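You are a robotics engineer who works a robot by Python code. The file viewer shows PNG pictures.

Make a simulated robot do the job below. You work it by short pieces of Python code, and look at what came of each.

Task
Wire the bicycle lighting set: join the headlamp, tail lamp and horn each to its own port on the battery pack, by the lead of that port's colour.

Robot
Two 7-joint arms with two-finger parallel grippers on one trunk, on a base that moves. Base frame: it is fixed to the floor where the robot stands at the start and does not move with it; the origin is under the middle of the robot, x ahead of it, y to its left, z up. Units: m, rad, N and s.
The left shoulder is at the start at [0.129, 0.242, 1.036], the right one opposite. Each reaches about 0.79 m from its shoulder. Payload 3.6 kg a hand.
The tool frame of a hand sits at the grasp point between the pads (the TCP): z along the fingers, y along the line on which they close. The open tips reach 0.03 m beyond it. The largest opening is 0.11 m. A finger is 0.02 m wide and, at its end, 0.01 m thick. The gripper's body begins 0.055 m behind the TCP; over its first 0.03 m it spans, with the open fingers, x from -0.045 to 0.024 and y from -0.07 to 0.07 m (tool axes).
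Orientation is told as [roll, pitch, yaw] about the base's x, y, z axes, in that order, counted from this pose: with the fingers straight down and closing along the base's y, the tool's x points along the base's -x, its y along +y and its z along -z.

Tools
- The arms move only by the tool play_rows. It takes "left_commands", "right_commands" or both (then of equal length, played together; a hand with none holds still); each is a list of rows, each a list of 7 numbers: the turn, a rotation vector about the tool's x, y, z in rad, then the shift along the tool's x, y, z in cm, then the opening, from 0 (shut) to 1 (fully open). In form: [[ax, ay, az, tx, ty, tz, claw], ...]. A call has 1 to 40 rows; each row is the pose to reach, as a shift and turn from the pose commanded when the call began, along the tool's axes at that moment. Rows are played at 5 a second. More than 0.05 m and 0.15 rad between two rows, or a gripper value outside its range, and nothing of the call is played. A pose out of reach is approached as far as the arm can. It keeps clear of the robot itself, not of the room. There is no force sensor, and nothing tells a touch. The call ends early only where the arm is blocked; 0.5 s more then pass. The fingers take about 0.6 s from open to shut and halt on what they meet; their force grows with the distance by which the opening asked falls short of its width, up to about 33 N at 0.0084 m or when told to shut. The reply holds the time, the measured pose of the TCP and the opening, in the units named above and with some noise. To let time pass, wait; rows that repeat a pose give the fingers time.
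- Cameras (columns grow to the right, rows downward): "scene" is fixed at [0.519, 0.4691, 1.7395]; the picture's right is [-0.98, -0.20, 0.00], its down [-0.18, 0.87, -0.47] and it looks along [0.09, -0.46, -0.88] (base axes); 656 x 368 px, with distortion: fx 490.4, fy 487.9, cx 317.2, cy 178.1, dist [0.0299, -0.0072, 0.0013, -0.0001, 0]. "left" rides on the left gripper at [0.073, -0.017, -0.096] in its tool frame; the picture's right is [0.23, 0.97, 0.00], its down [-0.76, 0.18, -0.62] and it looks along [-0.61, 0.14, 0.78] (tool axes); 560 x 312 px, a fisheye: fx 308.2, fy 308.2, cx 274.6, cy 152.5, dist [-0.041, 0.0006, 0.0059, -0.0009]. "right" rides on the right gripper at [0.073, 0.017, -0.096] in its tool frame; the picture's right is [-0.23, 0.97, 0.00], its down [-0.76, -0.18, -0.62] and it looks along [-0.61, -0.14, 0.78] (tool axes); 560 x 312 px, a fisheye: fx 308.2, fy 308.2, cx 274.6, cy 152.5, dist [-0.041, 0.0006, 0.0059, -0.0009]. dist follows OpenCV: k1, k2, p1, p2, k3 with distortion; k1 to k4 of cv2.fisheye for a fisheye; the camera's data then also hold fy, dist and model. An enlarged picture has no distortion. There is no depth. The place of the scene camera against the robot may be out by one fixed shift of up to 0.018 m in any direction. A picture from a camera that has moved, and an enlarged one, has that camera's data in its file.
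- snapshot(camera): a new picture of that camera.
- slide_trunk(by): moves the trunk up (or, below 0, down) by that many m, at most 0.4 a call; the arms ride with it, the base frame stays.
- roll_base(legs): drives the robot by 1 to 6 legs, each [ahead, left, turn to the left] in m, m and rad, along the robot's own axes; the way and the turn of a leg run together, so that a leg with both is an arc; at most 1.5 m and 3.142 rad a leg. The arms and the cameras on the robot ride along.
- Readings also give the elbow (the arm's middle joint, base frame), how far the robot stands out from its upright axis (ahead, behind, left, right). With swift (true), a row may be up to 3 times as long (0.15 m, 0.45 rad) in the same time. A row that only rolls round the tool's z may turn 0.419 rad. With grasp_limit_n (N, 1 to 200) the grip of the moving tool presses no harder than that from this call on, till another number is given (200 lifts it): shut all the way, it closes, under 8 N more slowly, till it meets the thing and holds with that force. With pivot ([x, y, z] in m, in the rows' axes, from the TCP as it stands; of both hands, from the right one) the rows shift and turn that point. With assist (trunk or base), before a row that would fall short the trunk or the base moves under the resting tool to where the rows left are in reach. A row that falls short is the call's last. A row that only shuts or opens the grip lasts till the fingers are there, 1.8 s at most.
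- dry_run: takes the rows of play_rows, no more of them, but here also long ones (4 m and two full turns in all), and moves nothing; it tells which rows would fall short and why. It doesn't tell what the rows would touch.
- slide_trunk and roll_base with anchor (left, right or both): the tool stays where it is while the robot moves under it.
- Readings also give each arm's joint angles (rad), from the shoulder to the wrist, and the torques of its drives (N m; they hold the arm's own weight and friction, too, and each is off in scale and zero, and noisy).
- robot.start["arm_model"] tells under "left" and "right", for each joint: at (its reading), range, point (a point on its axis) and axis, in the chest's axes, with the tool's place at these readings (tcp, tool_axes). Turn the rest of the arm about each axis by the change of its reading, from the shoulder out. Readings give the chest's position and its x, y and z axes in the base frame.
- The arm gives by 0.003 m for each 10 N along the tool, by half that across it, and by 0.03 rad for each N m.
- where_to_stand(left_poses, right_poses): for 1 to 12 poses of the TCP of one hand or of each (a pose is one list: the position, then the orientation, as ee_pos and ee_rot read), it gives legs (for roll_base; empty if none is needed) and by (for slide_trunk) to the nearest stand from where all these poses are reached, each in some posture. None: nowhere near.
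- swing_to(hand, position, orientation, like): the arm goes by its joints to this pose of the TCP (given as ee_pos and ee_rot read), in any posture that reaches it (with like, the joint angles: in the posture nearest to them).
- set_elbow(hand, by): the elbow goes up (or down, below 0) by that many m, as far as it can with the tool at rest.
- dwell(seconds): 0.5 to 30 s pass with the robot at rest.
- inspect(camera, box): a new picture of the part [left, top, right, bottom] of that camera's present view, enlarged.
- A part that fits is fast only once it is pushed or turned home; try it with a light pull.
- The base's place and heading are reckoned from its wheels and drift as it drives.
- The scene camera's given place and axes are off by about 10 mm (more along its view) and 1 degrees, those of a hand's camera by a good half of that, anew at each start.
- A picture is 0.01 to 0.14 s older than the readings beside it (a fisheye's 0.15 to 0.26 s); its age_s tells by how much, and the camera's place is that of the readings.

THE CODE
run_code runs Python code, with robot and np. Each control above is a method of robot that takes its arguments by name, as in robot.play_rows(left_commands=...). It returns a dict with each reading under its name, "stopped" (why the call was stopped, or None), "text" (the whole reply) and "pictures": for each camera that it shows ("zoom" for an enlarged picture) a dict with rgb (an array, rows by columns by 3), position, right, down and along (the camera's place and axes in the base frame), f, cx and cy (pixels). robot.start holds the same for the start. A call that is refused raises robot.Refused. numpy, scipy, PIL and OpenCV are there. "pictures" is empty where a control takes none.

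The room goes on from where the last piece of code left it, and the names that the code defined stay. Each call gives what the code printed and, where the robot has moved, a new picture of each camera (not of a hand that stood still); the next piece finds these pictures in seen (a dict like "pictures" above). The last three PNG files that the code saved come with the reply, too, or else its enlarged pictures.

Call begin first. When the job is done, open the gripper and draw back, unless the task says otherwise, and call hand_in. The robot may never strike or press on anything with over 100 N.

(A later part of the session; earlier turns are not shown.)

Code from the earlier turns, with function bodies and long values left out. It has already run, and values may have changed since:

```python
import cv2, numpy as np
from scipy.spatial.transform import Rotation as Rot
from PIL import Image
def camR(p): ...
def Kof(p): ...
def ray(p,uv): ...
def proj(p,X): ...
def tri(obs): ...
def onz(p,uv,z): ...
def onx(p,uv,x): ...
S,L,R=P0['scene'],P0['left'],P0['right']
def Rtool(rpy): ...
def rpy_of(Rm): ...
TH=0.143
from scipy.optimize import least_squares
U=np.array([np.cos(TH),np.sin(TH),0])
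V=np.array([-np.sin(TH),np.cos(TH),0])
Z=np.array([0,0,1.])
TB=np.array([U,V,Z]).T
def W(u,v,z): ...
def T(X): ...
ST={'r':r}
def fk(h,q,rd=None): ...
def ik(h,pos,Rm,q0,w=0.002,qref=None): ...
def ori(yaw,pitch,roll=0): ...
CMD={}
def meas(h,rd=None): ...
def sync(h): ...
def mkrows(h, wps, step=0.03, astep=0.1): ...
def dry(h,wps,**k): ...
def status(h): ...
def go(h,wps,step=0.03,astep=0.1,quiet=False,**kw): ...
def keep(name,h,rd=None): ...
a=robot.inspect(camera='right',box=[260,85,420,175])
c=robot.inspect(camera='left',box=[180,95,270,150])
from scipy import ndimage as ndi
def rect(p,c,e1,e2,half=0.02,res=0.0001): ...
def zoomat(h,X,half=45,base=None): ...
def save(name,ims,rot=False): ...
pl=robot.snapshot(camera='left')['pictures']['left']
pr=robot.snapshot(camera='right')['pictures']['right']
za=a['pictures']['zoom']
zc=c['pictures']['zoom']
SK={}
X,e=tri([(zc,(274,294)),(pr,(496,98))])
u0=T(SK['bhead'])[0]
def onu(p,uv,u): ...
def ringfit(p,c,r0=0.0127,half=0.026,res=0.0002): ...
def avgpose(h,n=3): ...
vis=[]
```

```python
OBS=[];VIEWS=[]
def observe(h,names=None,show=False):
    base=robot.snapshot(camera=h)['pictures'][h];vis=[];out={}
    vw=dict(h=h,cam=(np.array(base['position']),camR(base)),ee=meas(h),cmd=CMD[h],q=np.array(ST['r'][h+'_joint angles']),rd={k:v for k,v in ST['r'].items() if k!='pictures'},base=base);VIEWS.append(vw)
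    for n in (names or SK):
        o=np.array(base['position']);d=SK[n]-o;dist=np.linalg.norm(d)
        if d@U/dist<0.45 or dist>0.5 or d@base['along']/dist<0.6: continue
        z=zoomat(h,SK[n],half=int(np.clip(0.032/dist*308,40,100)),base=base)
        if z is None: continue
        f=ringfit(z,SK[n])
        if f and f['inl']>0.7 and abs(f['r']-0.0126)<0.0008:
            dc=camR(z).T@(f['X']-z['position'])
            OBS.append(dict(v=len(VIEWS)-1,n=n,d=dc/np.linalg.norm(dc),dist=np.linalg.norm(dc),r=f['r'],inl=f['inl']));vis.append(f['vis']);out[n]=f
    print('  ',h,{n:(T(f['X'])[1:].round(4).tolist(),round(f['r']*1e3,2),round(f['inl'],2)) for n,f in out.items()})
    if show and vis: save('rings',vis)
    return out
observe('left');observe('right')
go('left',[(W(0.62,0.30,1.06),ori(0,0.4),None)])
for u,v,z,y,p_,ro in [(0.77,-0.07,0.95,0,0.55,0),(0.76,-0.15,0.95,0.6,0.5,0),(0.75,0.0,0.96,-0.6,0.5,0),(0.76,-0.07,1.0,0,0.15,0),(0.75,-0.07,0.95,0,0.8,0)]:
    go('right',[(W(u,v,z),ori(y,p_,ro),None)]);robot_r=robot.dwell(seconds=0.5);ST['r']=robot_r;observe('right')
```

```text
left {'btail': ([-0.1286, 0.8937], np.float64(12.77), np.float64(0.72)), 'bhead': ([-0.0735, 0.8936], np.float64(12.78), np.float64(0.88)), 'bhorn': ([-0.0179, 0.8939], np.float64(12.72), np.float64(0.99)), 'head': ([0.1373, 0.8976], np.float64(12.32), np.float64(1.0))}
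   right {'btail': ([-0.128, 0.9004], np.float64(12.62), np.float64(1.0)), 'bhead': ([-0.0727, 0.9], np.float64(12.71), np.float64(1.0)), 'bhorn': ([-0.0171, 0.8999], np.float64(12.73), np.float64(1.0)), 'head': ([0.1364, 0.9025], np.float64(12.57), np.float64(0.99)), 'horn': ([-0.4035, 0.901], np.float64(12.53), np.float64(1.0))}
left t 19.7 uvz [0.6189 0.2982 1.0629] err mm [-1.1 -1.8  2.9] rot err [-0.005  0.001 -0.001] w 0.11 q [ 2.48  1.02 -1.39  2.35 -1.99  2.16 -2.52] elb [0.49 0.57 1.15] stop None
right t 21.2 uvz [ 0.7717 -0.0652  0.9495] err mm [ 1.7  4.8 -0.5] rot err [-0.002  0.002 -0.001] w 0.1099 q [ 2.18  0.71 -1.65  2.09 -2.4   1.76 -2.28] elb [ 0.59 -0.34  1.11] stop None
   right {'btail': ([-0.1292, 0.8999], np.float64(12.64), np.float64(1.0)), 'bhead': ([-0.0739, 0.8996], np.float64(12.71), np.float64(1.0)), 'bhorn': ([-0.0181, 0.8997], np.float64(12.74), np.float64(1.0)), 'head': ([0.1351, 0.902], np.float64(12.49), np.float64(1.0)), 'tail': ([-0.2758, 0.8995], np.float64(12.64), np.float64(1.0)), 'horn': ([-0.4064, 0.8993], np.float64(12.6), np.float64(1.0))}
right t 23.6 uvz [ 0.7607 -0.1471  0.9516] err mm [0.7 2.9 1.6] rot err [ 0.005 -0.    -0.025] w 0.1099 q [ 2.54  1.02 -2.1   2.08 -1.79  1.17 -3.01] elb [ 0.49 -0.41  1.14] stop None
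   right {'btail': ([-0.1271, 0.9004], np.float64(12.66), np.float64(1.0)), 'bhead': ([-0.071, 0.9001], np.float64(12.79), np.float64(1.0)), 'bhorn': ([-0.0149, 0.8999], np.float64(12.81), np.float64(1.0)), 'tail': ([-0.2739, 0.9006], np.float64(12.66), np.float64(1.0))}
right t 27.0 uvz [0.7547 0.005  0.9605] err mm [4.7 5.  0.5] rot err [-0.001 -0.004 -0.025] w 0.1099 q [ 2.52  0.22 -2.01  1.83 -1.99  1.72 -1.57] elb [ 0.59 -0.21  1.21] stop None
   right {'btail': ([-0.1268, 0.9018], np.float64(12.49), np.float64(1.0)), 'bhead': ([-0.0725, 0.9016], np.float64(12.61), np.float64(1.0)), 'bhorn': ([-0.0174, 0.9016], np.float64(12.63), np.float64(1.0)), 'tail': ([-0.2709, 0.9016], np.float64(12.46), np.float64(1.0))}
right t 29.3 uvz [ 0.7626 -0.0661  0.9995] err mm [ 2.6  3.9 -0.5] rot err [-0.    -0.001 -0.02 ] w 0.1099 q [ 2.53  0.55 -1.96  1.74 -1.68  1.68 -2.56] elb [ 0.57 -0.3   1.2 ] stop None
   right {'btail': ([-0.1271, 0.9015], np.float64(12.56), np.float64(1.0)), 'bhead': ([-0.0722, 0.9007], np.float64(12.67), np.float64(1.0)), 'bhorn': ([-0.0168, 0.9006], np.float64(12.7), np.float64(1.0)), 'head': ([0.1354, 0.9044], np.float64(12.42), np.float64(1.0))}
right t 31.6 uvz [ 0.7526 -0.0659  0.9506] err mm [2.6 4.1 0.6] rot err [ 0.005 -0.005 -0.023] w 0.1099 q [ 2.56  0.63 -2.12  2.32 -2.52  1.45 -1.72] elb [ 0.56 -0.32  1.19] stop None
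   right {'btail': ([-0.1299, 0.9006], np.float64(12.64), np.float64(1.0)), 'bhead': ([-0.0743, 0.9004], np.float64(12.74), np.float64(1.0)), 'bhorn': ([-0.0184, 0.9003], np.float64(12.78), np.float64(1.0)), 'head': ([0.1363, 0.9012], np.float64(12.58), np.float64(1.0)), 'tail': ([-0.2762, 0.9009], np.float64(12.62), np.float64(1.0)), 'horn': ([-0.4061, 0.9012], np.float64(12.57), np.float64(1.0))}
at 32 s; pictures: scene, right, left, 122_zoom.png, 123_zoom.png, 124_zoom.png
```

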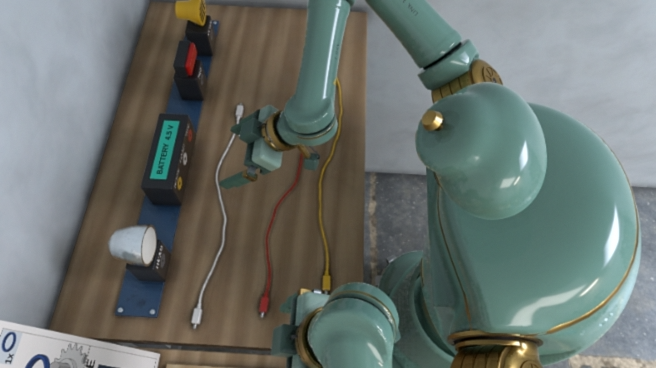

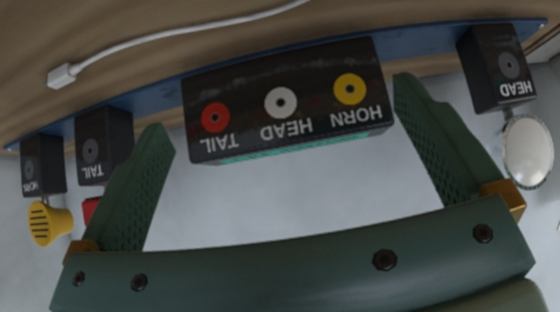

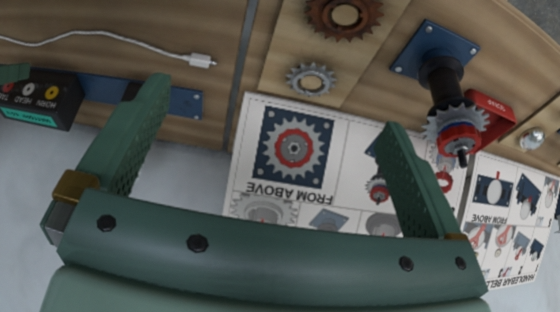

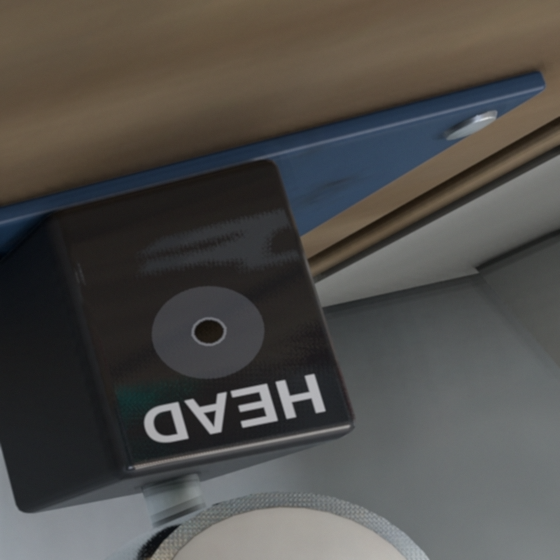

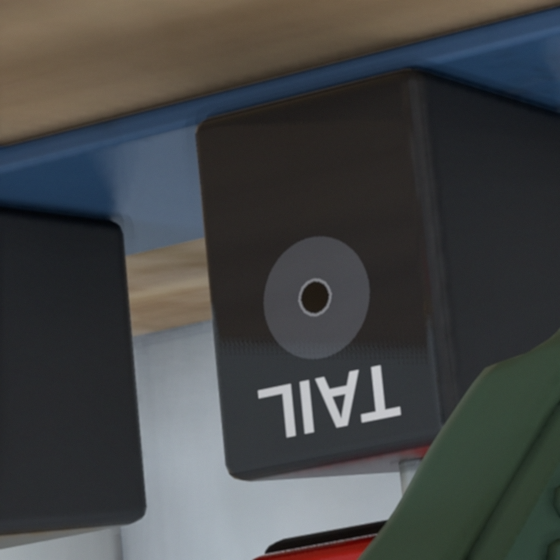

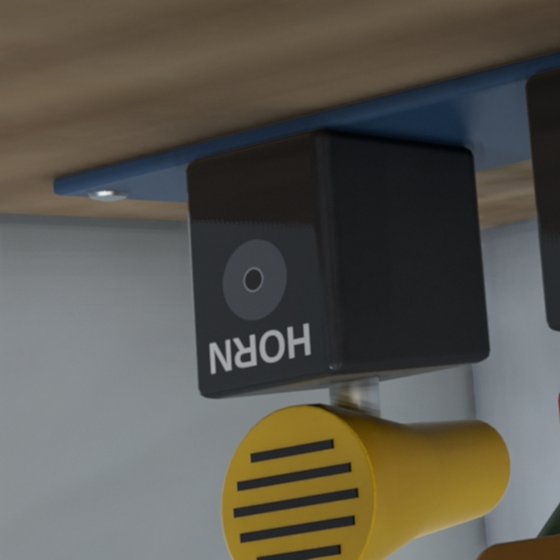

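```python
sync('right')
def vw(h,u,v,z,y,p_,ro=0):
    go(h,[(W(u,v,z),ori(y,p_,ro),None)]);ST['r']=robot.dwell(seconds=0.5);observe(h)
    p,Rm=meas(h)
    if np.linalg.norm(Rot.from_matrix(Rm@CMD[h][1].T).as_rotvec())>0.015 or np.linalg.norm(p-CMD[h][0])>0.006: sync(h);print('resync')
vw('right',0.77,-0.27,0.95,0,0.55)
vw('right',0.77,-0.30,0.95,-0.6,0.55,0.3)
for a_ in [(0.77,0.13,0.95,0,0.55,0),(0.76,0.18,0.95,-0.5,0.55,0),(0.76,0.07,0.96,0.6,0.55,0),(0.76,0.02,1.0,0.0,0.2,0),(0.75,-0.02,0.95,0.0,0.8,0),(0.76,0.04,0.97,-0.3,0.55,-0.4)]:
    vw('left',*a_)
save('a',[VIEWS[-1]['base']['rgb']])
```

```text
right t 33.9 uvz [ 0.7682 -0.2694  0.9498] err mm [-1.8  0.6 -0.2] rot err [-0.003  0.003  0.003] w 0.1099 q [ 2.62  1.25 -2.15  2.09 -2.13  1.42 -2.7 ] elb [ 0.44 -0.45  1.1 ] stop None
   right {'btail': ([-0.1254, 0.9005], np.float64(12.71), np.float64(0.83)), 'bhead': ([-0.0691, 0.9001], np.float64(12.85), np.float64(1.0)), 'tail': ([-0.2724, 0.901], np.float64(12.69), np.float64(1.0))}
right t 36.0 uvz [ 0.7696 -0.3008  0.9514] err mm [-0.4 -0.8  1.4] rot err [-0.002  0.002 -0.006] w 0.1099 q [ 2.58  1.35 -2.09  2.1  -2.23  1.43 -2.24] elb [ 0.42 -0.46  1.08] stop None
   right {'tail': ([-0.2729, 0.9015], np.float64(12.64), np.float64(1.0)), 'horn': ([-0.4035, 0.9014], np.float64(12.55), np.float64(1.0))}
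left t 38.7 uvz [0.7688 0.1298 0.9519] err mm [-1.2 -0.2  1.9] rot err [0.004 0.002 0.005] w 0.11 q [ 2.19  0.4  -1.63  1.94 -2.42  1.83 -2.16] elb [0.63 0.41 1.12] stop None
   left {'bhead': ([-0.0716, 0.8967], np.float64(12.68), np.float64(0.82)), 'bhorn': ([-0.0163, 0.897], np.float64(12.59), np.float64(1.0)), 'head': ([0.1369, 0.8995], np.float64(12.12), np.float64(1.0))}
left t 40.6 uvz [0.7581 0.1786 0.9519] err mm [-1.9 -1.4  1.9] rot err [ 0.003 -0.003 -0.003] w 0.11 q [ 2.08  0.72 -1.53  2.1  -2.25  1.55 -2.66] elb [0.59 0.51 1.09] stop None
   left {'head': ([0.1386, 0.8997], np.float64(12.13), np.float64(1.0))}
left t 43.9 uvz [0.7582 0.0703 0.9608] err mm [-1.8  0.3  0.8] rot err [ 0.004 -0.002 -0.001] w 0.11 q [ 2.25  0.02 -1.7   1.58 -2.43  2.17 -1.8 ] elb [0.63 0.3  1.14] stop None
   left {'bhorn': ([-0.0163, 0.8982], np.float64(12.62), np.float64(1.0)), 'head': ([0.1337, 0.8995], np.float64(12.1), np.float64(1.0))}
left t 46.1 uvz [0.7593 0.0206 1.0028] err mm [-0.7  0.6  2.8] rot err [-0.002  0.003  0.001] w 0.11 q [ 2.24  0.   -1.52  1.33 -2.11  2.03 -2.48] elb [0.64 0.29 1.14] stop None
   left {'btail': ([-0.1265, 0.8951], np.float64(12.64), np.float64(0.92)), 'bhorn': ([-0.0169, 0.8948], np.float64(12.6), np.float64(1.0))}
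left t 48.4 uvz [ 0.7486 -0.0189  0.951 ] err mm [-1.4  1.1  1. ] rot err [ 0.003 -0.    -0.002] w 0.11 q [ 2.25 -0.1  -1.74  1.71 -2.6   1.84 -1.87] elb [0.63 0.26 1.14] stop None
   left {'btail': ([-0.1271, 0.8981], np.float64(12.33), np.float64(0.74)), 'bhead': ([-0.0729, 0.8982], np.float64(12.4), np.float64(1.0)), 'bhorn': ([-0.0187, 0.8984], np.float64(12.37), np.float64(1.0)), 'head': ([0.1292, 0.9001], np.float64(11.99), np.float64(1.0)), 'tail': ([-0.2717, 0.8976], np.float64(12.54), np.float64(0.95))}
left t 50.8 uvz [0.7595 0.0394 0.9721] err mm [-0.5 -0.6  2.1] rot err [-0.004  0.    -0.   ] w 0.11 q [ 2.04  0.41 -1.48  1.86 -2.08  1.28 -2.38] elb [0.63 0.42 1.09] stop None
   left {'btail': ([-0.1291, 0.8943], np.float64(12.58), np.float64(0.81)), 'bhead': ([-0.0745, 0.895], np.float64(12.56), np.float64(0.98)), 'bhorn': ([-0.0197, 0.896], np.float64(12.46), np.float64(1.0)), 'head': ([0.1313, 0.9015], np.float64(11.91), np.float64(1.0))}
at 51 s; pictures: scene, right, left, a.png
```

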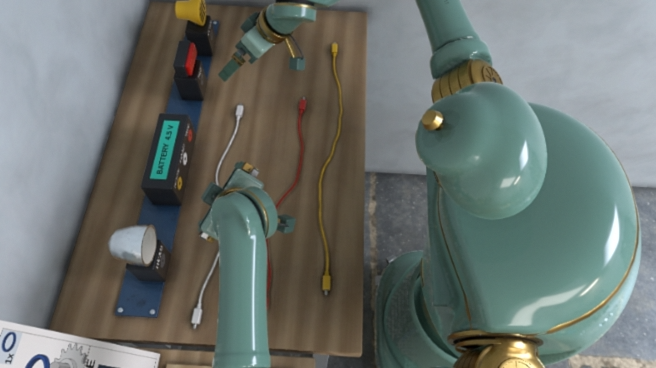

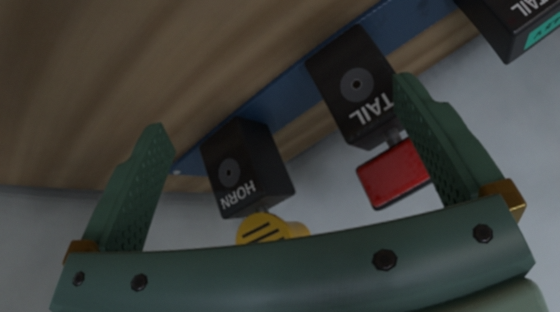

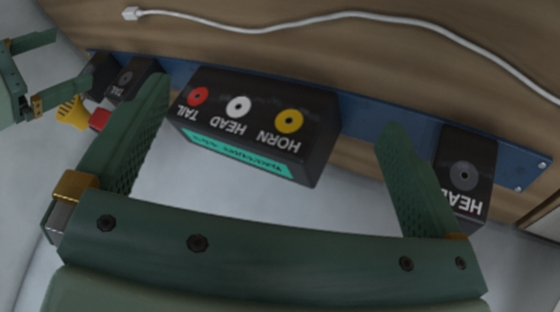

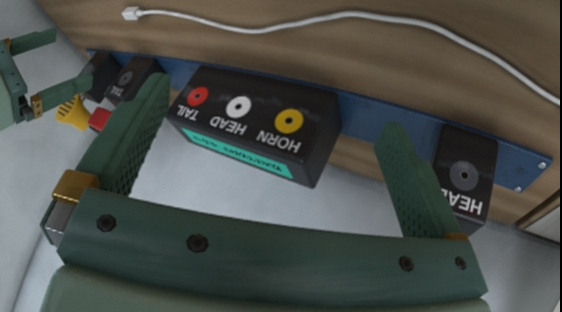

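```python
NOM={}
for h in ['left','right']:
    vs=[v for v in VIEWS if v['h']==h]
    ts=np.array([v['ee'][1].T@(v['cam'][0]-v['ee'][0]) for v in vs]);Rs=Rot.from_matrix([v['ee'][1].T@v['cam'][1] for v in vs])
    NOM[h]=(ts.mean(0),Rs.mean().as_matrix());print(h,ts.mean(0),ts.std(0),(Rs*Rs.mean().inv()).as_rotvec().std(0));print(NOM[h][1])
names=list(SK)
def BA(src='cam',sp=0.0005,sr=0.002,verbose=True):
    nv=len(VIEWS)
    def campose(v):
        if src=='cam': return v['cam']
        p,Rm=v['ee'] if src=='ee' else fk(v['h'],v['q'],v['rd'])[:2]
        t,Rc=NOM[v['h']];return p+Rm@t,Rm@Rc
    cps=[campose(v) for v in VIEWS]
    def f(x,ret=False):
        P=x[:18].reshape(6,3);he={'left':x[18:24],'right':x[24:30]};r0=x[30];dv=x[31:].reshape(nv,6)
        Rv=Rot.from_rotvec(dv[:,3:]).as_matrix();Rh={h:Rot.from_rotvec(he[h][3:]).as_matrix() for h in he}
        res=[]
        for o in OBS:
            v=VIEWS[o['v']];c,Rc=cps[o['v']];e=he[v['h']]
            c=c+Rc@e[:3]+dv[o['v'],:3];Rc=Rv[o['v']]@Rc@Rh[v['h']]
            d=Rc.T@(P[names.index(o['n'])]-c);L_=np.linalg.norm(d)
            res+=list((d/L_-o['d'])/0.0004)+[(L_/(o['dist']*r0/o['r'])-1)/0.004]
        if ret: return np.array(res).reshape(-1,4),dv
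        return np.r_[res,(dv[:,:3]/sp).ravel(),(dv[:,3:]/sr).ravel(),x[18:21]/0.005,x[21:24]/0.01,x[24:27]/0.005,x[27:30]/0.01]
    x0=np.r_[np.array([SK[n] for n in names]).ravel(),np.zeros(12),0.0125,np.zeros(6*nv)]
    s=least_squares(f,x0,x_scale=0.001,loss='soft_l1',f_scale=2,max_nfev=20)
    res,dv=f(s.x,True);sd=np.sqrt(np.diag(np.linalg.inv(s.jac.T@s.jac)))
    if verbose:
        print(src,'cost',s.cost,'res',res.std(0),'dv',dv.std(0),'r',s.x[30])
        print(' L',s.x[18:24],sd[18:24]);print(' R',s.x[24:30],sd[24:30])
        for i,n in enumerate(names): print('  ',n,T(s.x[3*i:3*i+3]),sd[3*i:3*i+3])
    return s.x
sol={k:BA(k) for k in ['cam','ee','fk']}
```

```text
left [ 0.0727 -0.0174 -0.0959] [0.0006 0.0006 0.001 ] [0.0022 0.0014 0.0012]
[[ 0.2268 -0.7617 -0.6069]
 [ 0.9739  0.1779  0.1408]
 [ 0.0007 -0.623   0.7822]]
right [ 0.0725  0.0176 -0.0939] [0.0005 0.0005 0.001 ] [0.0014 0.0011 0.001 ]
[[-0.2281 -0.7616 -0.6066]
 [ 0.9736 -0.1779 -0.1427]
 [ 0.0008 -0.6232  0.7821]]
cam cost 64.21594924374051 res [0.3143 0.4683 0.1878 1.2308] dv [0.0003 0.0005 0.0002 0.001  0.0008 0.0012] r 0.012582781193152658
 L [-0.0038 -0.0043 -0.0059 -0.0242  0.0075 -0.0046] [0.0006 0.0011 0.0007 0.0028 0.002  0.002 ]
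 R [-0.0014 -0.0019  0.0026 -0.0033 -0.0028  0.0018] [0.0006 0.001  0.0007 0.0024 0.0018 0.0019]
   btail [ 0.8673 -0.1297  0.8993] [0.0005 0.0006 0.0009]
   bhead [ 0.8671 -0.0748  0.8994] [0.0005 0.0005 0.0009]
   bhorn [ 0.8669 -0.0198  0.8995] [0.0005 0.0005 0.0009]
   head [0.8662 0.1351 0.8997] [0.0006 0.0006 0.001 ]
   tail [ 0.8681 -0.2751  0.899 ] [0.0007 0.0007 0.001 ]
   horn [ 0.869  -0.4063  0.8985] [0.0009 0.001  0.0011]
ee cost 127.91056613165755 res [0.4963 1.7702 0.2709 1.3374] dv [0.001  0.0006 0.0004 0.0012 0.0004 0.0011] r 0.012571510604459397
 L [-0.0019  0.0004 -0.0044 -0.0046  0.0043 -0.0027] [0.0008 0.0013 0.0007 0.0038 0.0022 0.0021]
 R [ 0.0001 -0.0023  0.0025 -0.002  -0.0042  0.0016] [0.0007 0.0011 0.0007 0.0025 0.0019 0.002 ]
   btail [ 0.867  -0.1285  0.8989] [0.0006 0.0007 0.001 ]
   bhead [ 0.8669 -0.0735  0.8989] [0.0005 0.0007 0.001 ]
   bhorn [ 0.8669 -0.0185  0.899 ] [0.0006 0.0006 0.001 ]
   head [0.8664 0.136  0.8992] [0.0007 0.0007 0.0011]
   tail [ 0.8676 -0.274   0.8987] [0.0007 0.0008 0.0011]
   horn [ 0.8683 -0.405   0.8982] [0.001  0.0011 0.0012]
fk cost 52.02314862139531 res [0.2988 0.2133 0.1623 1.198 ] dv [0.0004 0.0003 0.0002 0.0007 0.0007 0.0006] r 0.012596655655065096
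 L [-0.0034 -0.0034 -0.0062 -0.0229  0.0059 -0.0054] [0.0006 0.0011 0.0006 0.0025 0.002  0.0019]
 R [-0.0015 -0.0014  0.0018 -0.0032 -0.0026  0.0001] [0.0006 0.001  0.0007 0.0024 0.0018 0.0019]
   btail [ 0.8664 -0.1297  0.9003] [0.0005 0.0005 0.0009]
   bhead [ 0.8662 -0.0746  0.9003] [0.0005 0.0005 0.0009]
   bhorn [ 0.8659 -0.0195  0.9003] [0.0005 0.0005 0.0009]
   head [0.8653 0.1353 0.9003] [0.0006 0.0006 0.001 ]
   tail [ 0.867  -0.2755  0.9003] [0.0007 0.0006 0.001 ]
   horn [ 0.8677 -0.4066  0.9002] [0.0009 0.0009 0.0011]
at 51 s; pictures: none, as the robot has not moved
```

```python
def setsol():
    global HE,SK
    HE={k:{'left':sol[k][18:24],'right':sol[k][24:30]} for k in sol}
    for i,n in enumerate(names): SK[n]=(sol['fk'][3*i:3*i+3]+sol['cam'][3*i:3*i+3])/2
setsol()
def toolpose(h,rd=None,pic=None):
    # best estimate of tool pose: mean of FK, ee reading and the picture's pose
    rd=rd or ST['r'];ps=[];Rs=[]
    p,Rm,_=fk(h,rd[h+'_joint angles'],rd);ps.append(p);Rs.append(Rm)
    p,Rm=meas(h,rd);ps.append(p);Rs.append(Rm)
    if pic is not None:
        t,Rc=NOM[h];Rm=camR(pic)@Rc.T;ps.append(np.array(pic['position'])-Rm@t);Rs.append(Rm)
    return np.mean(ps,0),Rot.from_matrix(Rs).mean().as_matrix()
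def handeye(h):
    e=(HE['fk'][h]+HE['cam'][h])/2;t,Rc=NOM[h]
    return t+Rc@e[:3],Rc@Rot.from_rotvec(e[3:]).as_matrix()
def fix(pic,h,rd=None):
    p,Rm=toolpose(h,rd,pic);t,Rc=handeye(h);q=dict(pic);Rw=Rm@Rc
    q.update(position=p+Rm@t,right=Rw[:,0],down=Rw[:,1],along=Rw[:,2],tool=(p,Rm),h=h);return q
def snap(h): return fix(robot.snapshot(camera=h)['pictures'][h],h)
def zoom(h,X,size=0.05):
    b=snap(h);half=int(np.clip(size/np.linalg.norm(X-b['position'])*308,25,150))
    z=zoomat(h,X,half,base=b);return None if z is None else fix(z,h)
for h in NOM: print(h,handeye(h))
V0=[fix(v['base'],v['h'],v['rd']) for v in VIEWS]
print('wl',[T(tri([(V0[0],(314,73)),(V0[1],(540,35))])[0])])
print('wr',[T(x) for x in tri([(V0[1],(179,79)),(V0[-1],(131,14)),(V0[6],(60,76))])[:1]])
# top-down map from the scene camera
def topdown(p,z=0.85,ur=(0.48,0.98),vr=(0.32,-0.56),res=0.001):
    us=np.arange(ur[1],ur[0],-res);vs=np.arange(vr[0],vr[1],-res)
    X=us[:,None,None]*U+vs[None,:,None]*V+z*Z
    uv=proj(p,X.reshape(-1,3)).reshape(len(us),len(vs),2).astype(np.float32)
    im=cv2.remap(np.ascontiguousarray(p['rgb']),uv[...,0],uv[...,1],cv2.INTER_CUBIC)
    for u in np.arange(np.ceil(ur[0]*10)/10,ur[1],0.1): cv2.line(im,(0,int((ur[1]-u)/res)),(12,int((ur[1]-u)/res)),(0,255,0));cv2.putText(im,'%.1f'%u,(14,int((ur[1]-u)/res)+4),0,0.4,(0,255,0))
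    for v in np.arange(np.ceil(vr[1]*10)/10,vr[0],0.1): cv2.line(im,(int((vr[0]-v)/res),0),(int((vr[0]-v)/res),12),(0,255,0));cv2.putText(im,'%.1f'%v,(int((vr[0]-v)/res)-12,26),0,0.4,(0,255,0))
    return im
# correct the scene camera with the six sockets
sobs=dict(head=(161.7,262),bhorn=(182,183.5),bhead=(186,159),btail=(189.7,135.5),tail=(196,79.5),horn=(204,35))
print({n:proj(S,SK[n]).round(1) for n in SK})
save('a',topdown(S))
```

```text
left (array([ 0.0785, -0.0225, -0.0982]), array([[ 0.2347, -0.7461, -0.6231],
       [ 0.9721,  0.1793,  0.1515],
       [-0.0013, -0.6413,  0.7673]]))
right (array([ 0.0727,  0.0162, -0.0911]), array([[-0.2304, -0.7594, -0.6085],
       [ 0.9731, -0.1783, -0.146 ],
       [ 0.0024, -0.6257,  0.78  ]]))
wl [array([0.8004, 0.2206, 0.8552])]
wr [array([ 0.7846, -0.228 ,  0.8564])]
{'btail': array([190.6, 137.5]), 'bhead': array([185.7, 161. ]), 'bhorn': array([180.5, 185.8]), 'head': array([164.2, 263.5]), 'tail': array([202.2,  80.8]), 'horn': array([211.4,  35.6])}
at 51 s; pictures: a.png
```

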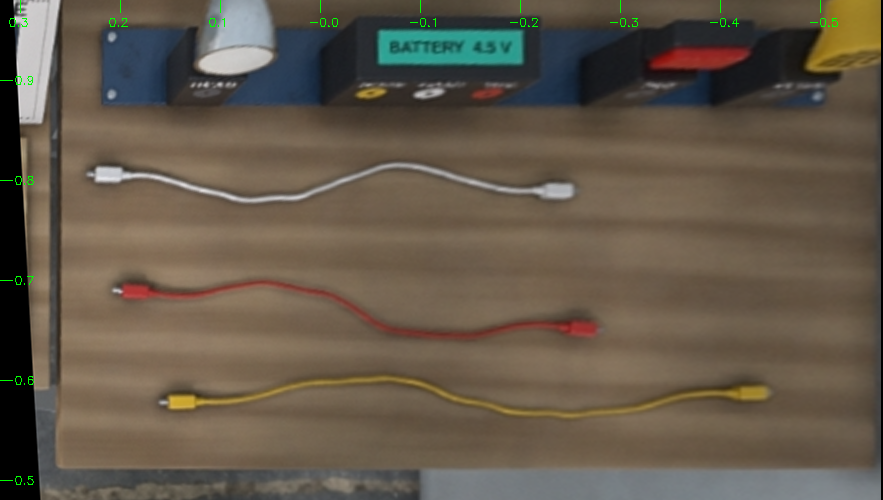

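```python
def dryl(h,wps): return dry(h,wps,step=0.5,astep=0.8)
PI2=np.pi/2
dryl('left',[(W(0.76,0.2,0.98),ori(PI2,0.1),None),(W(0.80,0.22,0.885),ori(PI2,0.1),None),(W(0.76,0.2,0.92),ori(PI2,0.55),None),(W(0.83,0.135,0.925),ori(0,0.55),None),(W(0.69,0.18,0.88),ori(PI2,0.55),None),(W(0.83,-0.13,0.925),ori(0,0.55),None),(W(0.58,0.13,0.88),ori(PI2,0.55),None),(W(0.83,-0.02,0.925),ori(0,0.55),None)])
dryl('right',[(W(0.76,-0.22,0.98),ori(-PI2,0.1),None),(W(0.785,-0.22,0.885),ori(-PI2,0.1),None),(W(0.76,-0.2,0.92),ori(-PI2,0.55),None),(W(0.83,-0.075,0.925),ori(0,0.55),None),(W(0.65,-0.235,0.88),ori(-PI2,0.55),None),(W(0.83,-0.275,0.925),ori(0,0.55),None),(W(0.58,-0.40,0.88),ori(-PI2,0.55),None),(W(0.835,-0.407,0.925),ori(0,0.55),None)])
z1=zoom('right',W(0.87,-0.275,0.96),0.07);z2=zoom('left',W(0.87,-0.33,0.96),0.1)
def mark(p,pts,col=(0,255,0)):
    im=p['rgb'].copy()
    for uv in np.atleast_2d(proj(p,np.array(pts))): cv2.drawMarker(im,(int(round(uv[0])),int(round(uv[1]))),col,cv2.MARKER_CROSS,7,1)
    return im
def big(im,k=2): return cv2.resize(im,None,fx=k,fy=k,interpolation=cv2.INTER_CUBIC)
save('a',[big(V0[6]['rgb']),big(V0[0]['rgb'])]);save('b',[big(V0[1]['rgb']),big(V0[9]['rgb'])]);save('c',[z1['rgb'],z2['rgb']])
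```

```text
dry 15 left hand would fall short: row 11, 12 (row 11: joint 2 at its end (1 is at the shoulder); short by 0.057 m and 0.279 rad; another posture of the arm reaches the last pose; with assist the robot looks for a place from which the rows are in reach)
dry 14 right hand would fall short: row 12, 13, 14 (row 12: joint 3, 5 at its end (1 is at the shoulder); short by 0.048 m and 0.262 rad; another posture of the arm reaches the last pose; with assist the robot looks for a place from which the rows are in reach)
at 51 s; pictures: scene, c.png
```

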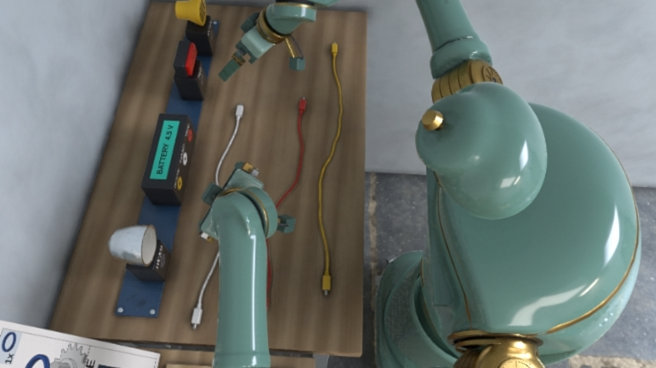

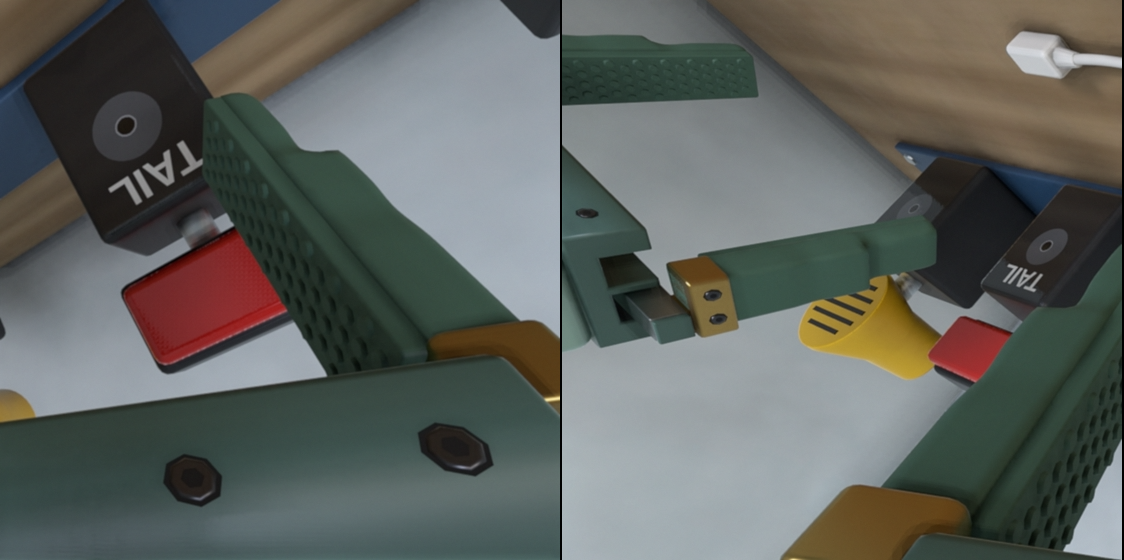

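View /workdir/runs/start0/a.png

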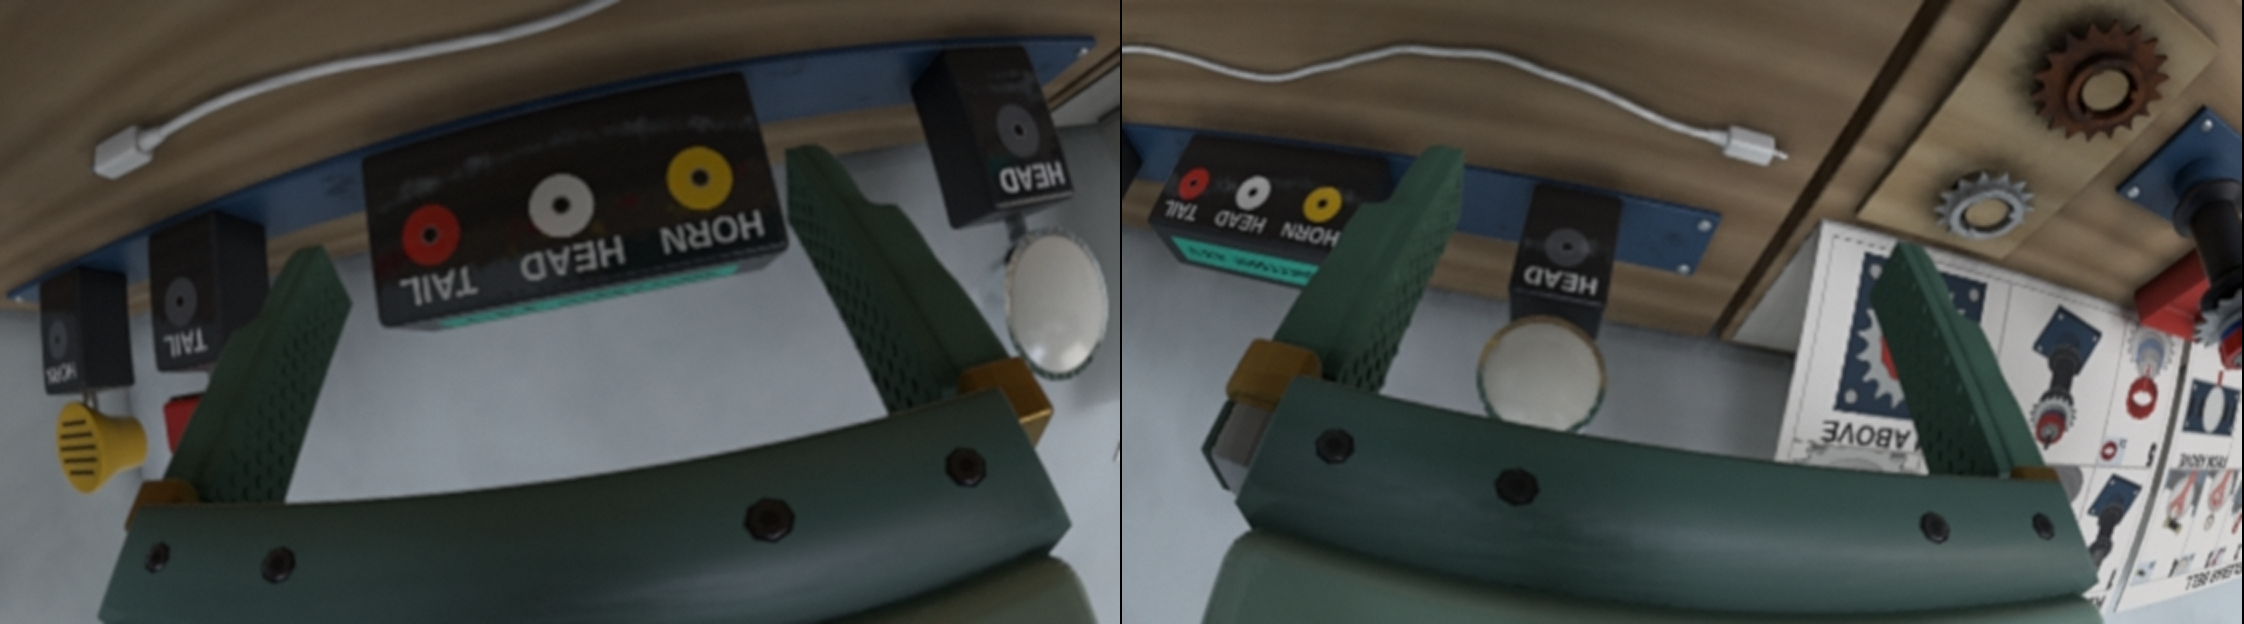

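View /workdir/runs/start0/b.png

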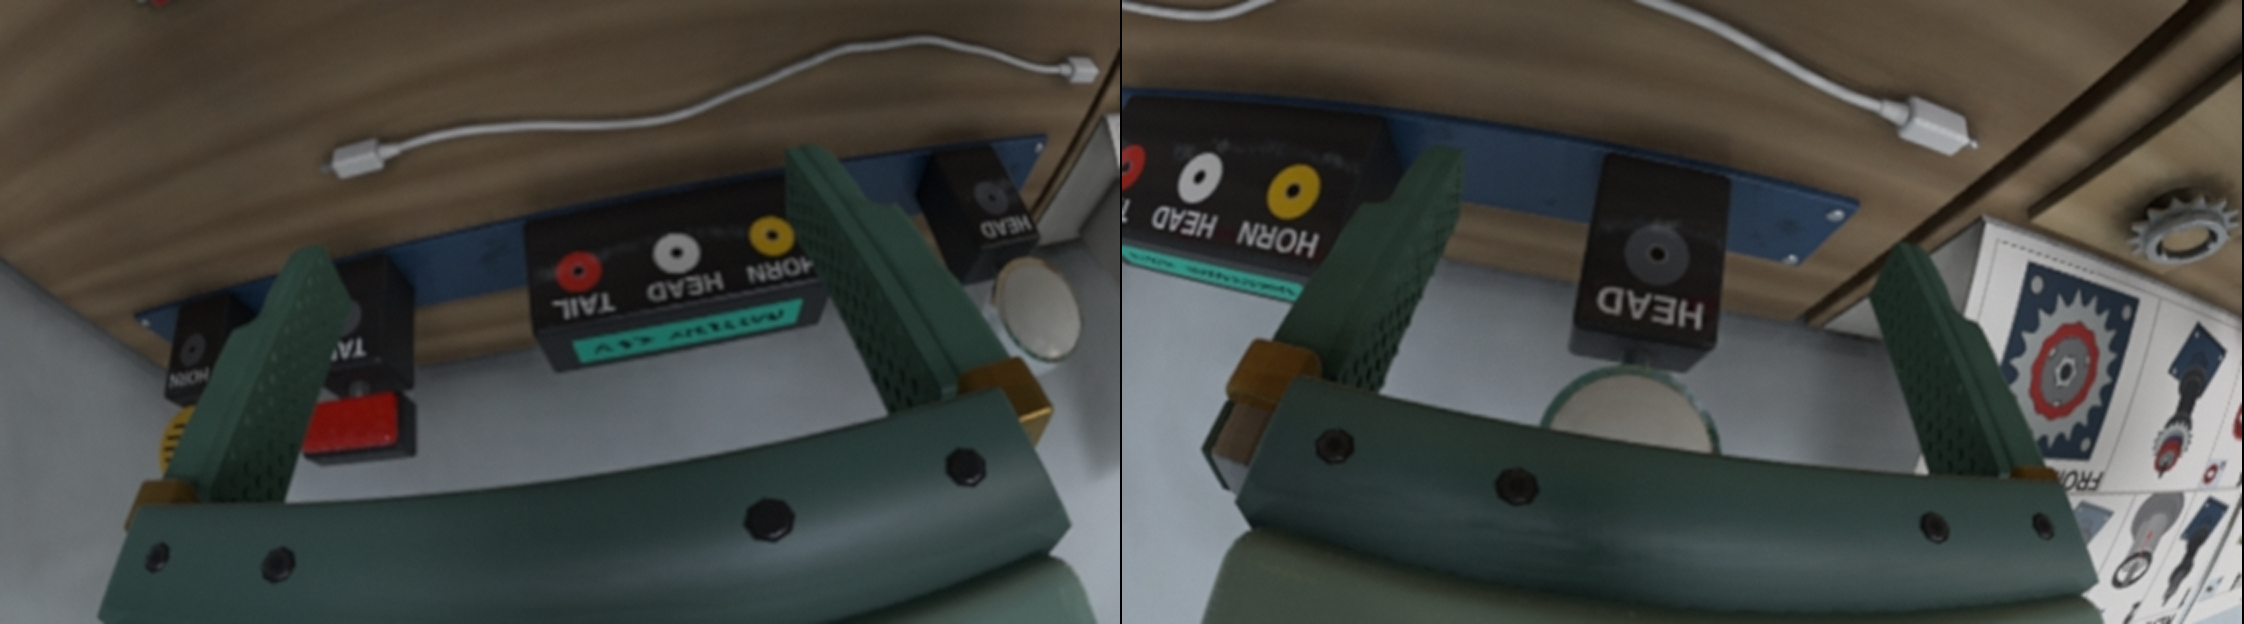

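```python
def t2(*o): 
    X,e=tri([(p,(u/2-0.25,v/2-0.25)) for p,u,v in o]);return T(X),e.round(4)
print('lamp centre',t2((V0[6],1056,303),(V0[0],1541-1122,378),(V0[1],1037,310)))
print('tail lens corner',t2((V0[1],397,445),(V0[7],0,0)) if 0 else '')
print('horn centre',tri([(V0[6],(38.5,224)),(z2,(848-562,310))]))
print('horn',T(tri([(V0[6],(38.5,224)),(z2,(848-562,310))])[0]))
print('tail',T(tri([(z1,(126,293)),(z2,(930-562,355))])[0]),T(tri([(z1,(126,293)),(V0[6],(83,201))])[0]))
print('head block top corner',t2((V0[6],1072,198),(V0[9],1719-1122,343),(V0[0],1607-1122,303)))
print('rail corner',t2((V0[6],1096,42),(V0[9],1858-1122,203),(V0[0],1719-1122,214)))
def toolray(h,uv,pic=None):
    pic=pic or V0[0 if h=='left' else 1];o,d=ray(pic,uv);p,Rm=pic['tool'];return Rm.T@(o-p),Rm.T@d
def tplane(h,uv,ax,val,pic=None):
    o,d=toolray(h,uv,pic);return o+d*(val-o[ax])/d[ax]
for uv in [(68,253),(502,195.5),(50,305),(534,262)]: print('R palm',tplane('right',uv,2,-0.055),tplane('right',uv,0,0.018))
for uv,y in [((161,125),-0.055),((175,150),-0.055),((394,76),0.055),((394,112),0.055)]: print('R tip',tplane('right',uv,1,y))
for uv,y in [((170,75),-0.055),((170,110),-0.055),((387,122),0.055),((375,146),0.055)]: print('L tip',tplane('left',uv,1,y))
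```

```text
lamp centre (array([0.8705, 0.1346, 0.9769]), array([0.0012, 0.0005, 0.0016]))
tail lens corner 
horn centre (array([ 0.9366, -0.2909,  0.9694]), array([0.0013, 0.0013]))
horn [ 0.8856 -0.4214  0.9694]
tail [ 0.8713 -0.303   0.9638] [ 0.8767 -0.3056  0.9497]
head block top corner (array([0.8686, 0.1624, 0.9307]), array([0.0032, 0.0013, 0.002 ]))
rail corner (array([0.8676, 0.2221, 0.8543]), array([0.0008, 0.0002, 0.0006]))
R palm [ 0.0218 -0.0577 -0.055 ] [ 0.018  -0.0633 -0.0523]
R palm [ 0.0208  0.0564 -0.055 ] [ 0.018   0.0586 -0.0531]
R palm [-0.028  -0.1283 -0.055 ] [ 0.018  -0.0623 -0.0715]
R palm [-0.0331  0.0968 -0.055 ] [ 0.018   0.0579 -0.0724]
R tip [ 0.0102 -0.055   0.0262]
R tip [-0.0064 -0.055   0.0272]
R tip [0.0106 0.055  0.0269]
R tip [-0.0095  0.055   0.0286]
L tip [ 0.0128 -0.055   0.0237]
L tip [-0.0091 -0.055   0.0277]
L tip [0.0091 0.055  0.0291]
L tip [-0.007   0.055   0.0285]
at 51 s; pictures: none, as the robot has not moved
```

```python
TH2=0.0044
go('left',[(W(0.73,0.17,1.0),ori(0.3,0.4),0.4)])
ST['r']=robot.dwell(seconds=0.5)
WL=W(0.8004,0.2206,0.855)
zA=zoom('left',WL,0.035)
go('left',[(W(0.75,0.21,0.99),ori(PI2,0.1),0.4),(W(0.785,0.225,0.95),None,None)])
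ST['r']=robot.dwell(seconds=0.5)
zB=zoom('left',WL,0.035)
save('wl',[zA['rgb'],zB['rgb']])
```

```text
left t 53.6 uvz [0.7275 0.1706 1.0025] err mm [-2.5  0.6  2.5] rot err [-0.006 -0.001 -0.004] w 0.0442 q [ 2.41  0.45 -1.7   1.95 -2.1   1.91 -2.  ] elb [0.6  0.43 1.18] stop None
left t 57.7 uvz [0.7813 0.2248 0.9516] err mm [-3.7 -0.2  1.6] rot err [-0.001  0.003 -0.002] w 0.0442 q [ 2.18  0.5  -1.68  1.56 -2.07  2.1  -1.23] elb [0.61 0.45 1.12] stop None
at 58 s; pictures: scene, left, wl.png
```

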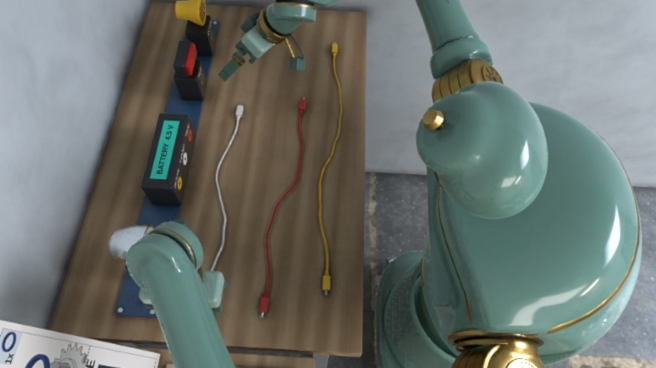

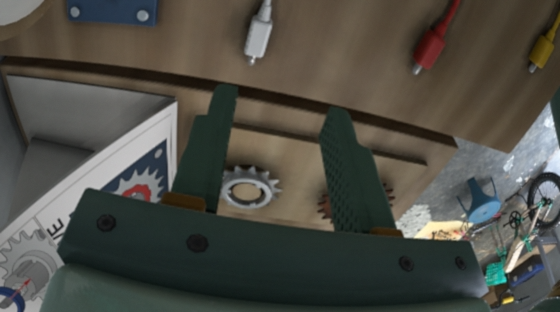

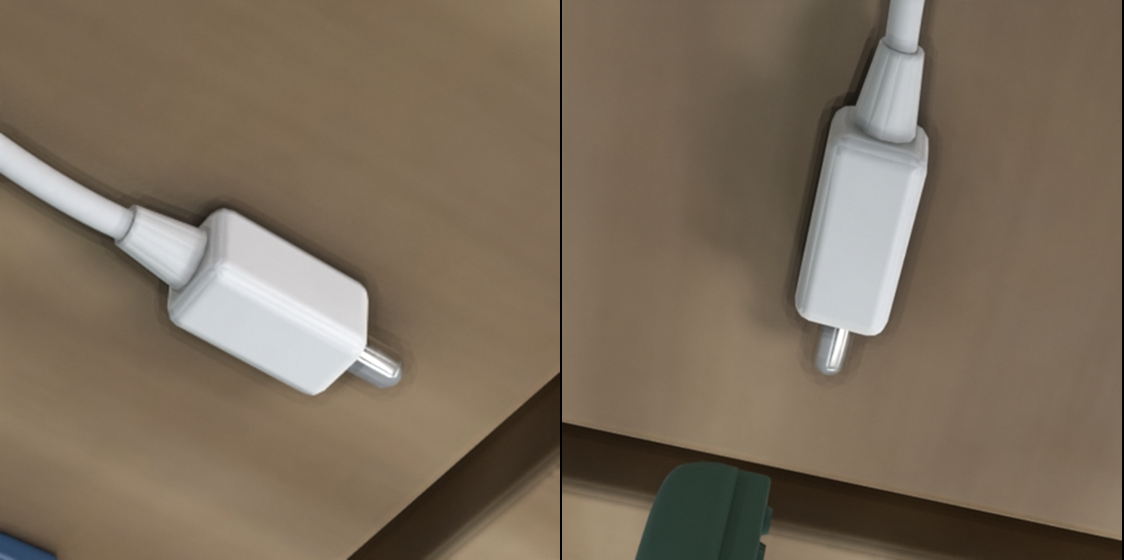

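```python
from scipy.spatial import ConvexHull
# plug frame: origin at centre of body's front face, x along pin, z up
DIM=dict(L=0.026,Wd=0.014,H=0.014,rb=0.002,r1=0.0047,r2=0.003,Lc=0.012,rp=0.0025,Lp=0.012)
def sph(n=120):
    i=np.arange(n)+0.5;z=1-2*i/n;a=np.pi*(1+5**.5)*i;r=np.sqrt(1-z*z);return np.c_[r*np.cos(a),r*np.sin(a),z]
SPH=sph(300);_a=np.linspace(0,2*np.pi,36,endpoint=False);CIR=np.c_[0*_a,np.cos(_a),np.sin(_a)]
EX=np.array([1.,0,0])
def parts(D):
    rb=D['rb'];hs=np.array([D['L']/2,D['Wd']/2,D['H']/2])-rb
    body=SPH*rb+np.sign(SPH)*hs-EX*D['L']/2
    boot=np.r_[CIR*D['r1']-EX*D['L'],CIR*D['r2']-EX*(D['L']+D['Lc'])]
    pin=np.r_[CIR*D['rp'],SPH[SPH[:,0]>0]*D['rp']+EX*(D['Lp']-D['rp'])]
    return [body,boot,pin]
def chan(im,col):
    im=cv2.GaussianBlur(im.astype(np.float32),(0,0),1.0);r,g,b=im[...,0],im[...,1],im[...,2]
    return {'white':np.minimum(r,b),'red':r-g,'yellow':(r+g)/2-b,'pin':(b-r)*2+0.0*b}[col]
def fingermask(im):
    im=cv2.GaussianBlur(im.astype(np.float32),(0,0),2.0);r,g,b=im[...,0],im[...,1],im[...,2]
    return (g>r*1.15+2)&(g>b*1.03)
def contour(p,pos,Rm,D,use=(0,1,2)):
    P=parts(D);uvs=[proj(p,x@Rm.T+pos) for x in P];hs=[ConvexHull(u) for u in uvs];out=[]
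    for k in use:
        vs=hs[k].vertices
        for i,j in zip(vs,np.roll(vs,-1)):
            a,b=uvs[k][i],uvs[k][j];l=np.linalg.norm(b-a);n=max(1,int(l/4))
            if l<2.5 and np.random.RandomState(i).rand()>l/4: continue
            nr=np.array([b[1]-a[1],a[0]-b[0]])/l
            for s in (np.arange(n)+0.5)/n:
                q=a+(b-a)*s
                if any((hs[m].equations[:,:2]@q+hs[m].equations[:,2]).max()<3 for m in range(3) if m!=k): continue
                out.append((k,i,j,s,q,nr))
    return out
def fitplug(pics,pos,Rm,col,D=None,free=(),prior=None,wds=(25,12,6,4,3),usepin=True,verbose=True,useboot=True):
    D=dict(D or DIM);pos=np.array(pos,float)
    chs=[(chan(p['rgb'],col),chan(p['rgb'],'pin'),ndi.binary_dilation(fingermask(p['rgb']),iterations=5)) for p in pics]
    use=tuple(k for k,b_ in enumerate([True,useboot,usepin]) if b_)
    for wd in wds:
        ms=[]
        for p,(c0,c1,fm) in zip(pics,chs):
            cs=contour(p,pos,Rm,D,use);ts=np.arange(-wd-3,wd+3.01,0.5);m=[]
            for k,i,j,s,q,nr in cs:
                xy=q+ts[:,None]*nr
                if not(3<q[0]<c0.shape[1]-4 and 3<q[1]<c0.shape[0]-4): continue
                g=-np.gradient(ndi.map_coordinates(c1 if k==2 else c0,[xy[:,1],xy[:,0]],order=1,mode='nearest'))[6:-6]*2;a=g.argmax();t=ts[6:-6][a]
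                if g[a]<4 or a in(0,len(g)-1): continue
                t+=0.5*0.5*(g[a-1]-g[a+1])/(g[a-1]-2*g[a]+g[a+1]-1e-9)
                e=q+t*nr
                if fm[int(np.clip(e[1],0,fm.shape[0]-1)),int(np.clip(e[0],0,fm.shape[1]-1))]: continue
                m.append((k,i,j,s,e,nr))
            ms.append(m)
        arr=[(np.array([x[0] for x in m]),np.array([x[1] for x in m]),np.array([x[2] for x in m]),np.array([x[3] for x in m]),np.array([x[4] for x in m]),np.array([x[5] for x in m])) for m in ms]
        def f(x):
            D2=dict(D)
            for n_,v_ in zip(free,x[6:]): D2[n_]=D[n_]+v_
            P=parts(D2);off=np.cumsum([0]+[len(a) for a in P])[:3];PP=np.vstack(P)
            p2=pos+x[:3];R2=Rm@Rot.from_rotvec(x[3:6]).as_matrix();res=[]
            for p,(k,i,j,s,e,nr) in zip(pics,arr):
                if len(k)==0: continue
                X=(PP[off[k]+i]*(1-s[:,None])+PP[off[k]+j]*s[:,None])@R2.T+p2
                res.append(((proj(p,X)-e)*nr).sum(1))
            return np.r_[np.concatenate(res),prior(p2,R2,D2) if prior else [],x[:3]/0.01,x[3:6]/0.2,x[6:]/0.005]
        s=least_squares(f,np.zeros(6+len(free)),x_scale=np.r_[[1e-3]*3,[0.05]*3,[1e-3]*len(free)],loss='soft_l1' if wd>6 else 'cauchy',f_scale=max(1,wd/5),max_nfev=25)
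        pos=pos+s.x[:3];Rm=Rm@Rot.from_rotvec(s.x[3:6]).as_matrix()
        for n_,v_ in zip(free,s.x[6:]): D[n_]+=v_
    nn=sum(len(m) for m in ms)
    vis=[]
    for p,m in zip(pics,ms):
        im=p['rgb'].copy()
        for k,i,j,s_,q,nr in contour(p,pos,Rm,D): cv2.circle(im,(int(round(q[0])),int(round(q[1]))),1,(0,255,255),-1)
        for x in m: im[int(np.clip(round(x[4][1]),0,im.shape[0]-1)),int(np.clip(round(x[4][0]),0,im.shape[1]-1))]=(255,0,255)
        vis.append(im)
    if verbose: print('plug',col,'uvz',T(pos),'yaw,pitch,roll',Rot.from_matrix(TB.T@Rm).as_euler('ZYX').round(3),'n',[len(m) for m in ms],'med res',np.median(np.abs(s.fun[:nn])).round(2),{k:round(D[k]*1e3,2) for k in free})
    return pos,Rm,D,vis
def Ryaw(y): return Rot.from_euler('z',TH+y).as_matrix()
tip,e=tri([(zA,(401,375)),(zB,(829-562,374))]);print(T(tip),e)
pos,Rm,D,vis=fitplug([zA,zB],tip-0.012*V,Ryaw(PI2),'white',wds=(30,20,12))
pos,Rm,D,vis=fitplug([zA,zB],pos,Rm,'white',free=list(DIM),wds=(15,10,6,4,3))
save('wl',vis)
```

```text
[0.7995 0.2419 0.857 ] [0.0001 0.0001]
plug white uvz [0.7999 0.2322 0.8562] yaw,pitch,roll [ 1.525  0.046 -0.051] n [209, 201] med res 5.76 {}
plug white uvz [0.7997 0.2327 0.8567] yaw,pitch,roll [ 1.541 -0.002  0.018] n [171, 185] med res 0.29 {'L': np.float64(26.24), 'Wd': np.float64(13.16), 'H': np.float64(13.15), 'rb': np.float64(2.96), 'r1': np.float64(4.18), 'r2': np.float64(2.64), 'Lc': np.float64(11.05), 'rp': np.float64(1.92), 'Lp': np.float64(9.2)}
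at 58 s; pictures: wl.png
```

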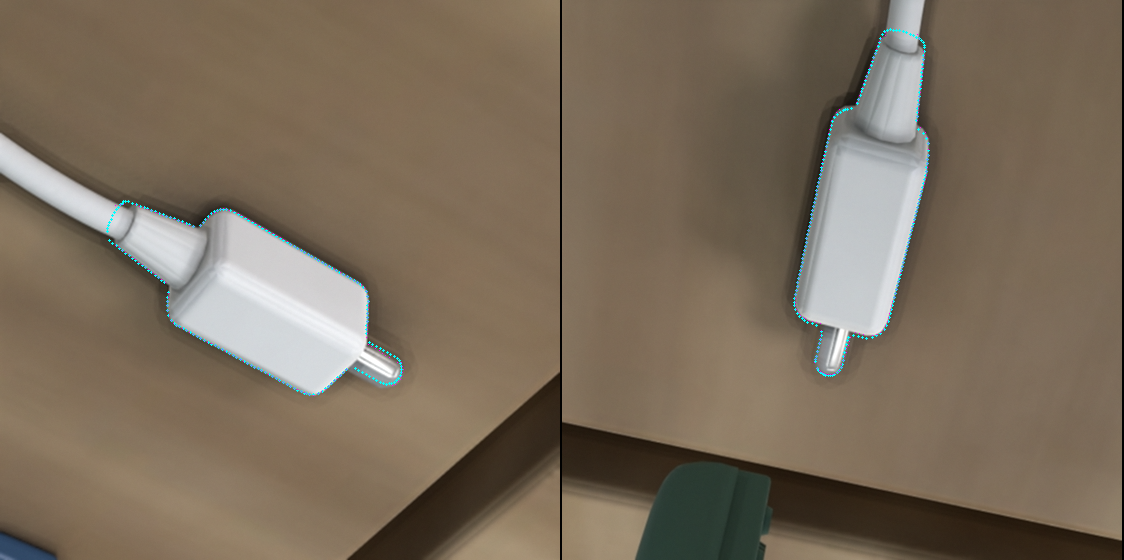

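```python
DIM=dict(L=0.0262,Wd=0.01315,H=0.01315,rb=0.0029,r1=0.0042,r2=0.0029,Lc=0.009,rp=0.002,Lp=0.009)
ZT=0.8502
def best(h): return toolpose(h,None,robot.snapshot(camera=h)['pictures'][h])
def sync(h): CMD[h]=best(h)
def rest(t=0.5): ST['r']=robot.dwell(seconds=t)
def goto(h,p,Rm=None,g=None,tol=0.0007,n=2,step=0.03,astep=0.1,**kw):
    sync(h);Rm=CMD[h][1] if Rm is None else Rm
    go(h,[(p,Rm,g)],step=step,astep=astep,quiet=True,**kw);rest()
    for i in range(n+1):
        b=best(h);e=b[0]-p;er=Rot.from_matrix(b[1]@Rm.T).as_rotvec()
        if (np.linalg.norm(e)<tol and np.linalg.norm(er)<0.006) or i==n: break
        if np.linalg.norm(e)>0.01 or np.linalg.norm(er)>0.05: print('LARGE ERROR');break
        sync(h);go(h,[(p,Rm,g)],quiet=True);rest()
    rd=ST['r'];print(h,'at',T(b[0]),'err',(T(e)*1e3).round(1),T(er).round(3),'w',rd[h+'_width'],'q',np.array(rd[h+'_joint angles']).round(2),'elb',T(rd[h+'_elbow']).round(2))
def tcp_for_tip(tip,Rm): return tip-0.03*Rm[:,2]
def grip(h,g,n=1,**kw):
    rd=go(h,[(None,None,g)]*n,quiet=True,**kw);rest();print(h,'width',ST['r'][h+'_width'])
PWL=(pos,Rm)
c=pos-0.0131*Rm[:,0];Rg=ori(1.541,0.1);tip=np.r_[c[:2],ZT+0.004]
goto('left',tcp_for_tip(tip,Rg)+0.025*Z,Rg,0.3)
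z=zoom('left',c,0.04);p1,R1,_,vis=fitplug([z],pos,Rm,'white',wds=(15,8,4,3))
goto('left',tcp_for_tip(tip,Rg),Rg,step=0.01)
z=zoom('left',c,0.04);p1,R1,_,vis2=fitplug([z],pos,Rm,'white',wds=(15,8,4,3))
save('wl',vis+vis2)
```

```text
left at [0.7999 0.2153 0.9096] err [ 0.6 -1.3  0.5] [0.004 0.002 0.003] w 0.0328 q [ 2.1   0.45 -1.68  1.5  -2.11  2.03 -1.24] elb [0.63 0.43 1.09]
plug white uvz [0.7997 0.2333 0.8571] yaw,pitch,roll [ 1.532 -0.055  0.002] n [152] med res 0.25 {}
left at [0.7987 0.217  0.8835] err [-0.5  0.4 -0.5] [-0.004 -0.004  0.002] w 0.0328 q [ 2.05  0.46 -1.68  1.54 -2.13  1.98 -1.19] elb [0.63 0.44 1.08]
plug white uvz [0.7997 0.2342 0.8565] yaw,pitch,roll [ 1.528 -0.053 -0.004] n [139] med res 0.24 {}
at 65 s; pictures: scene, left, wl.png
```

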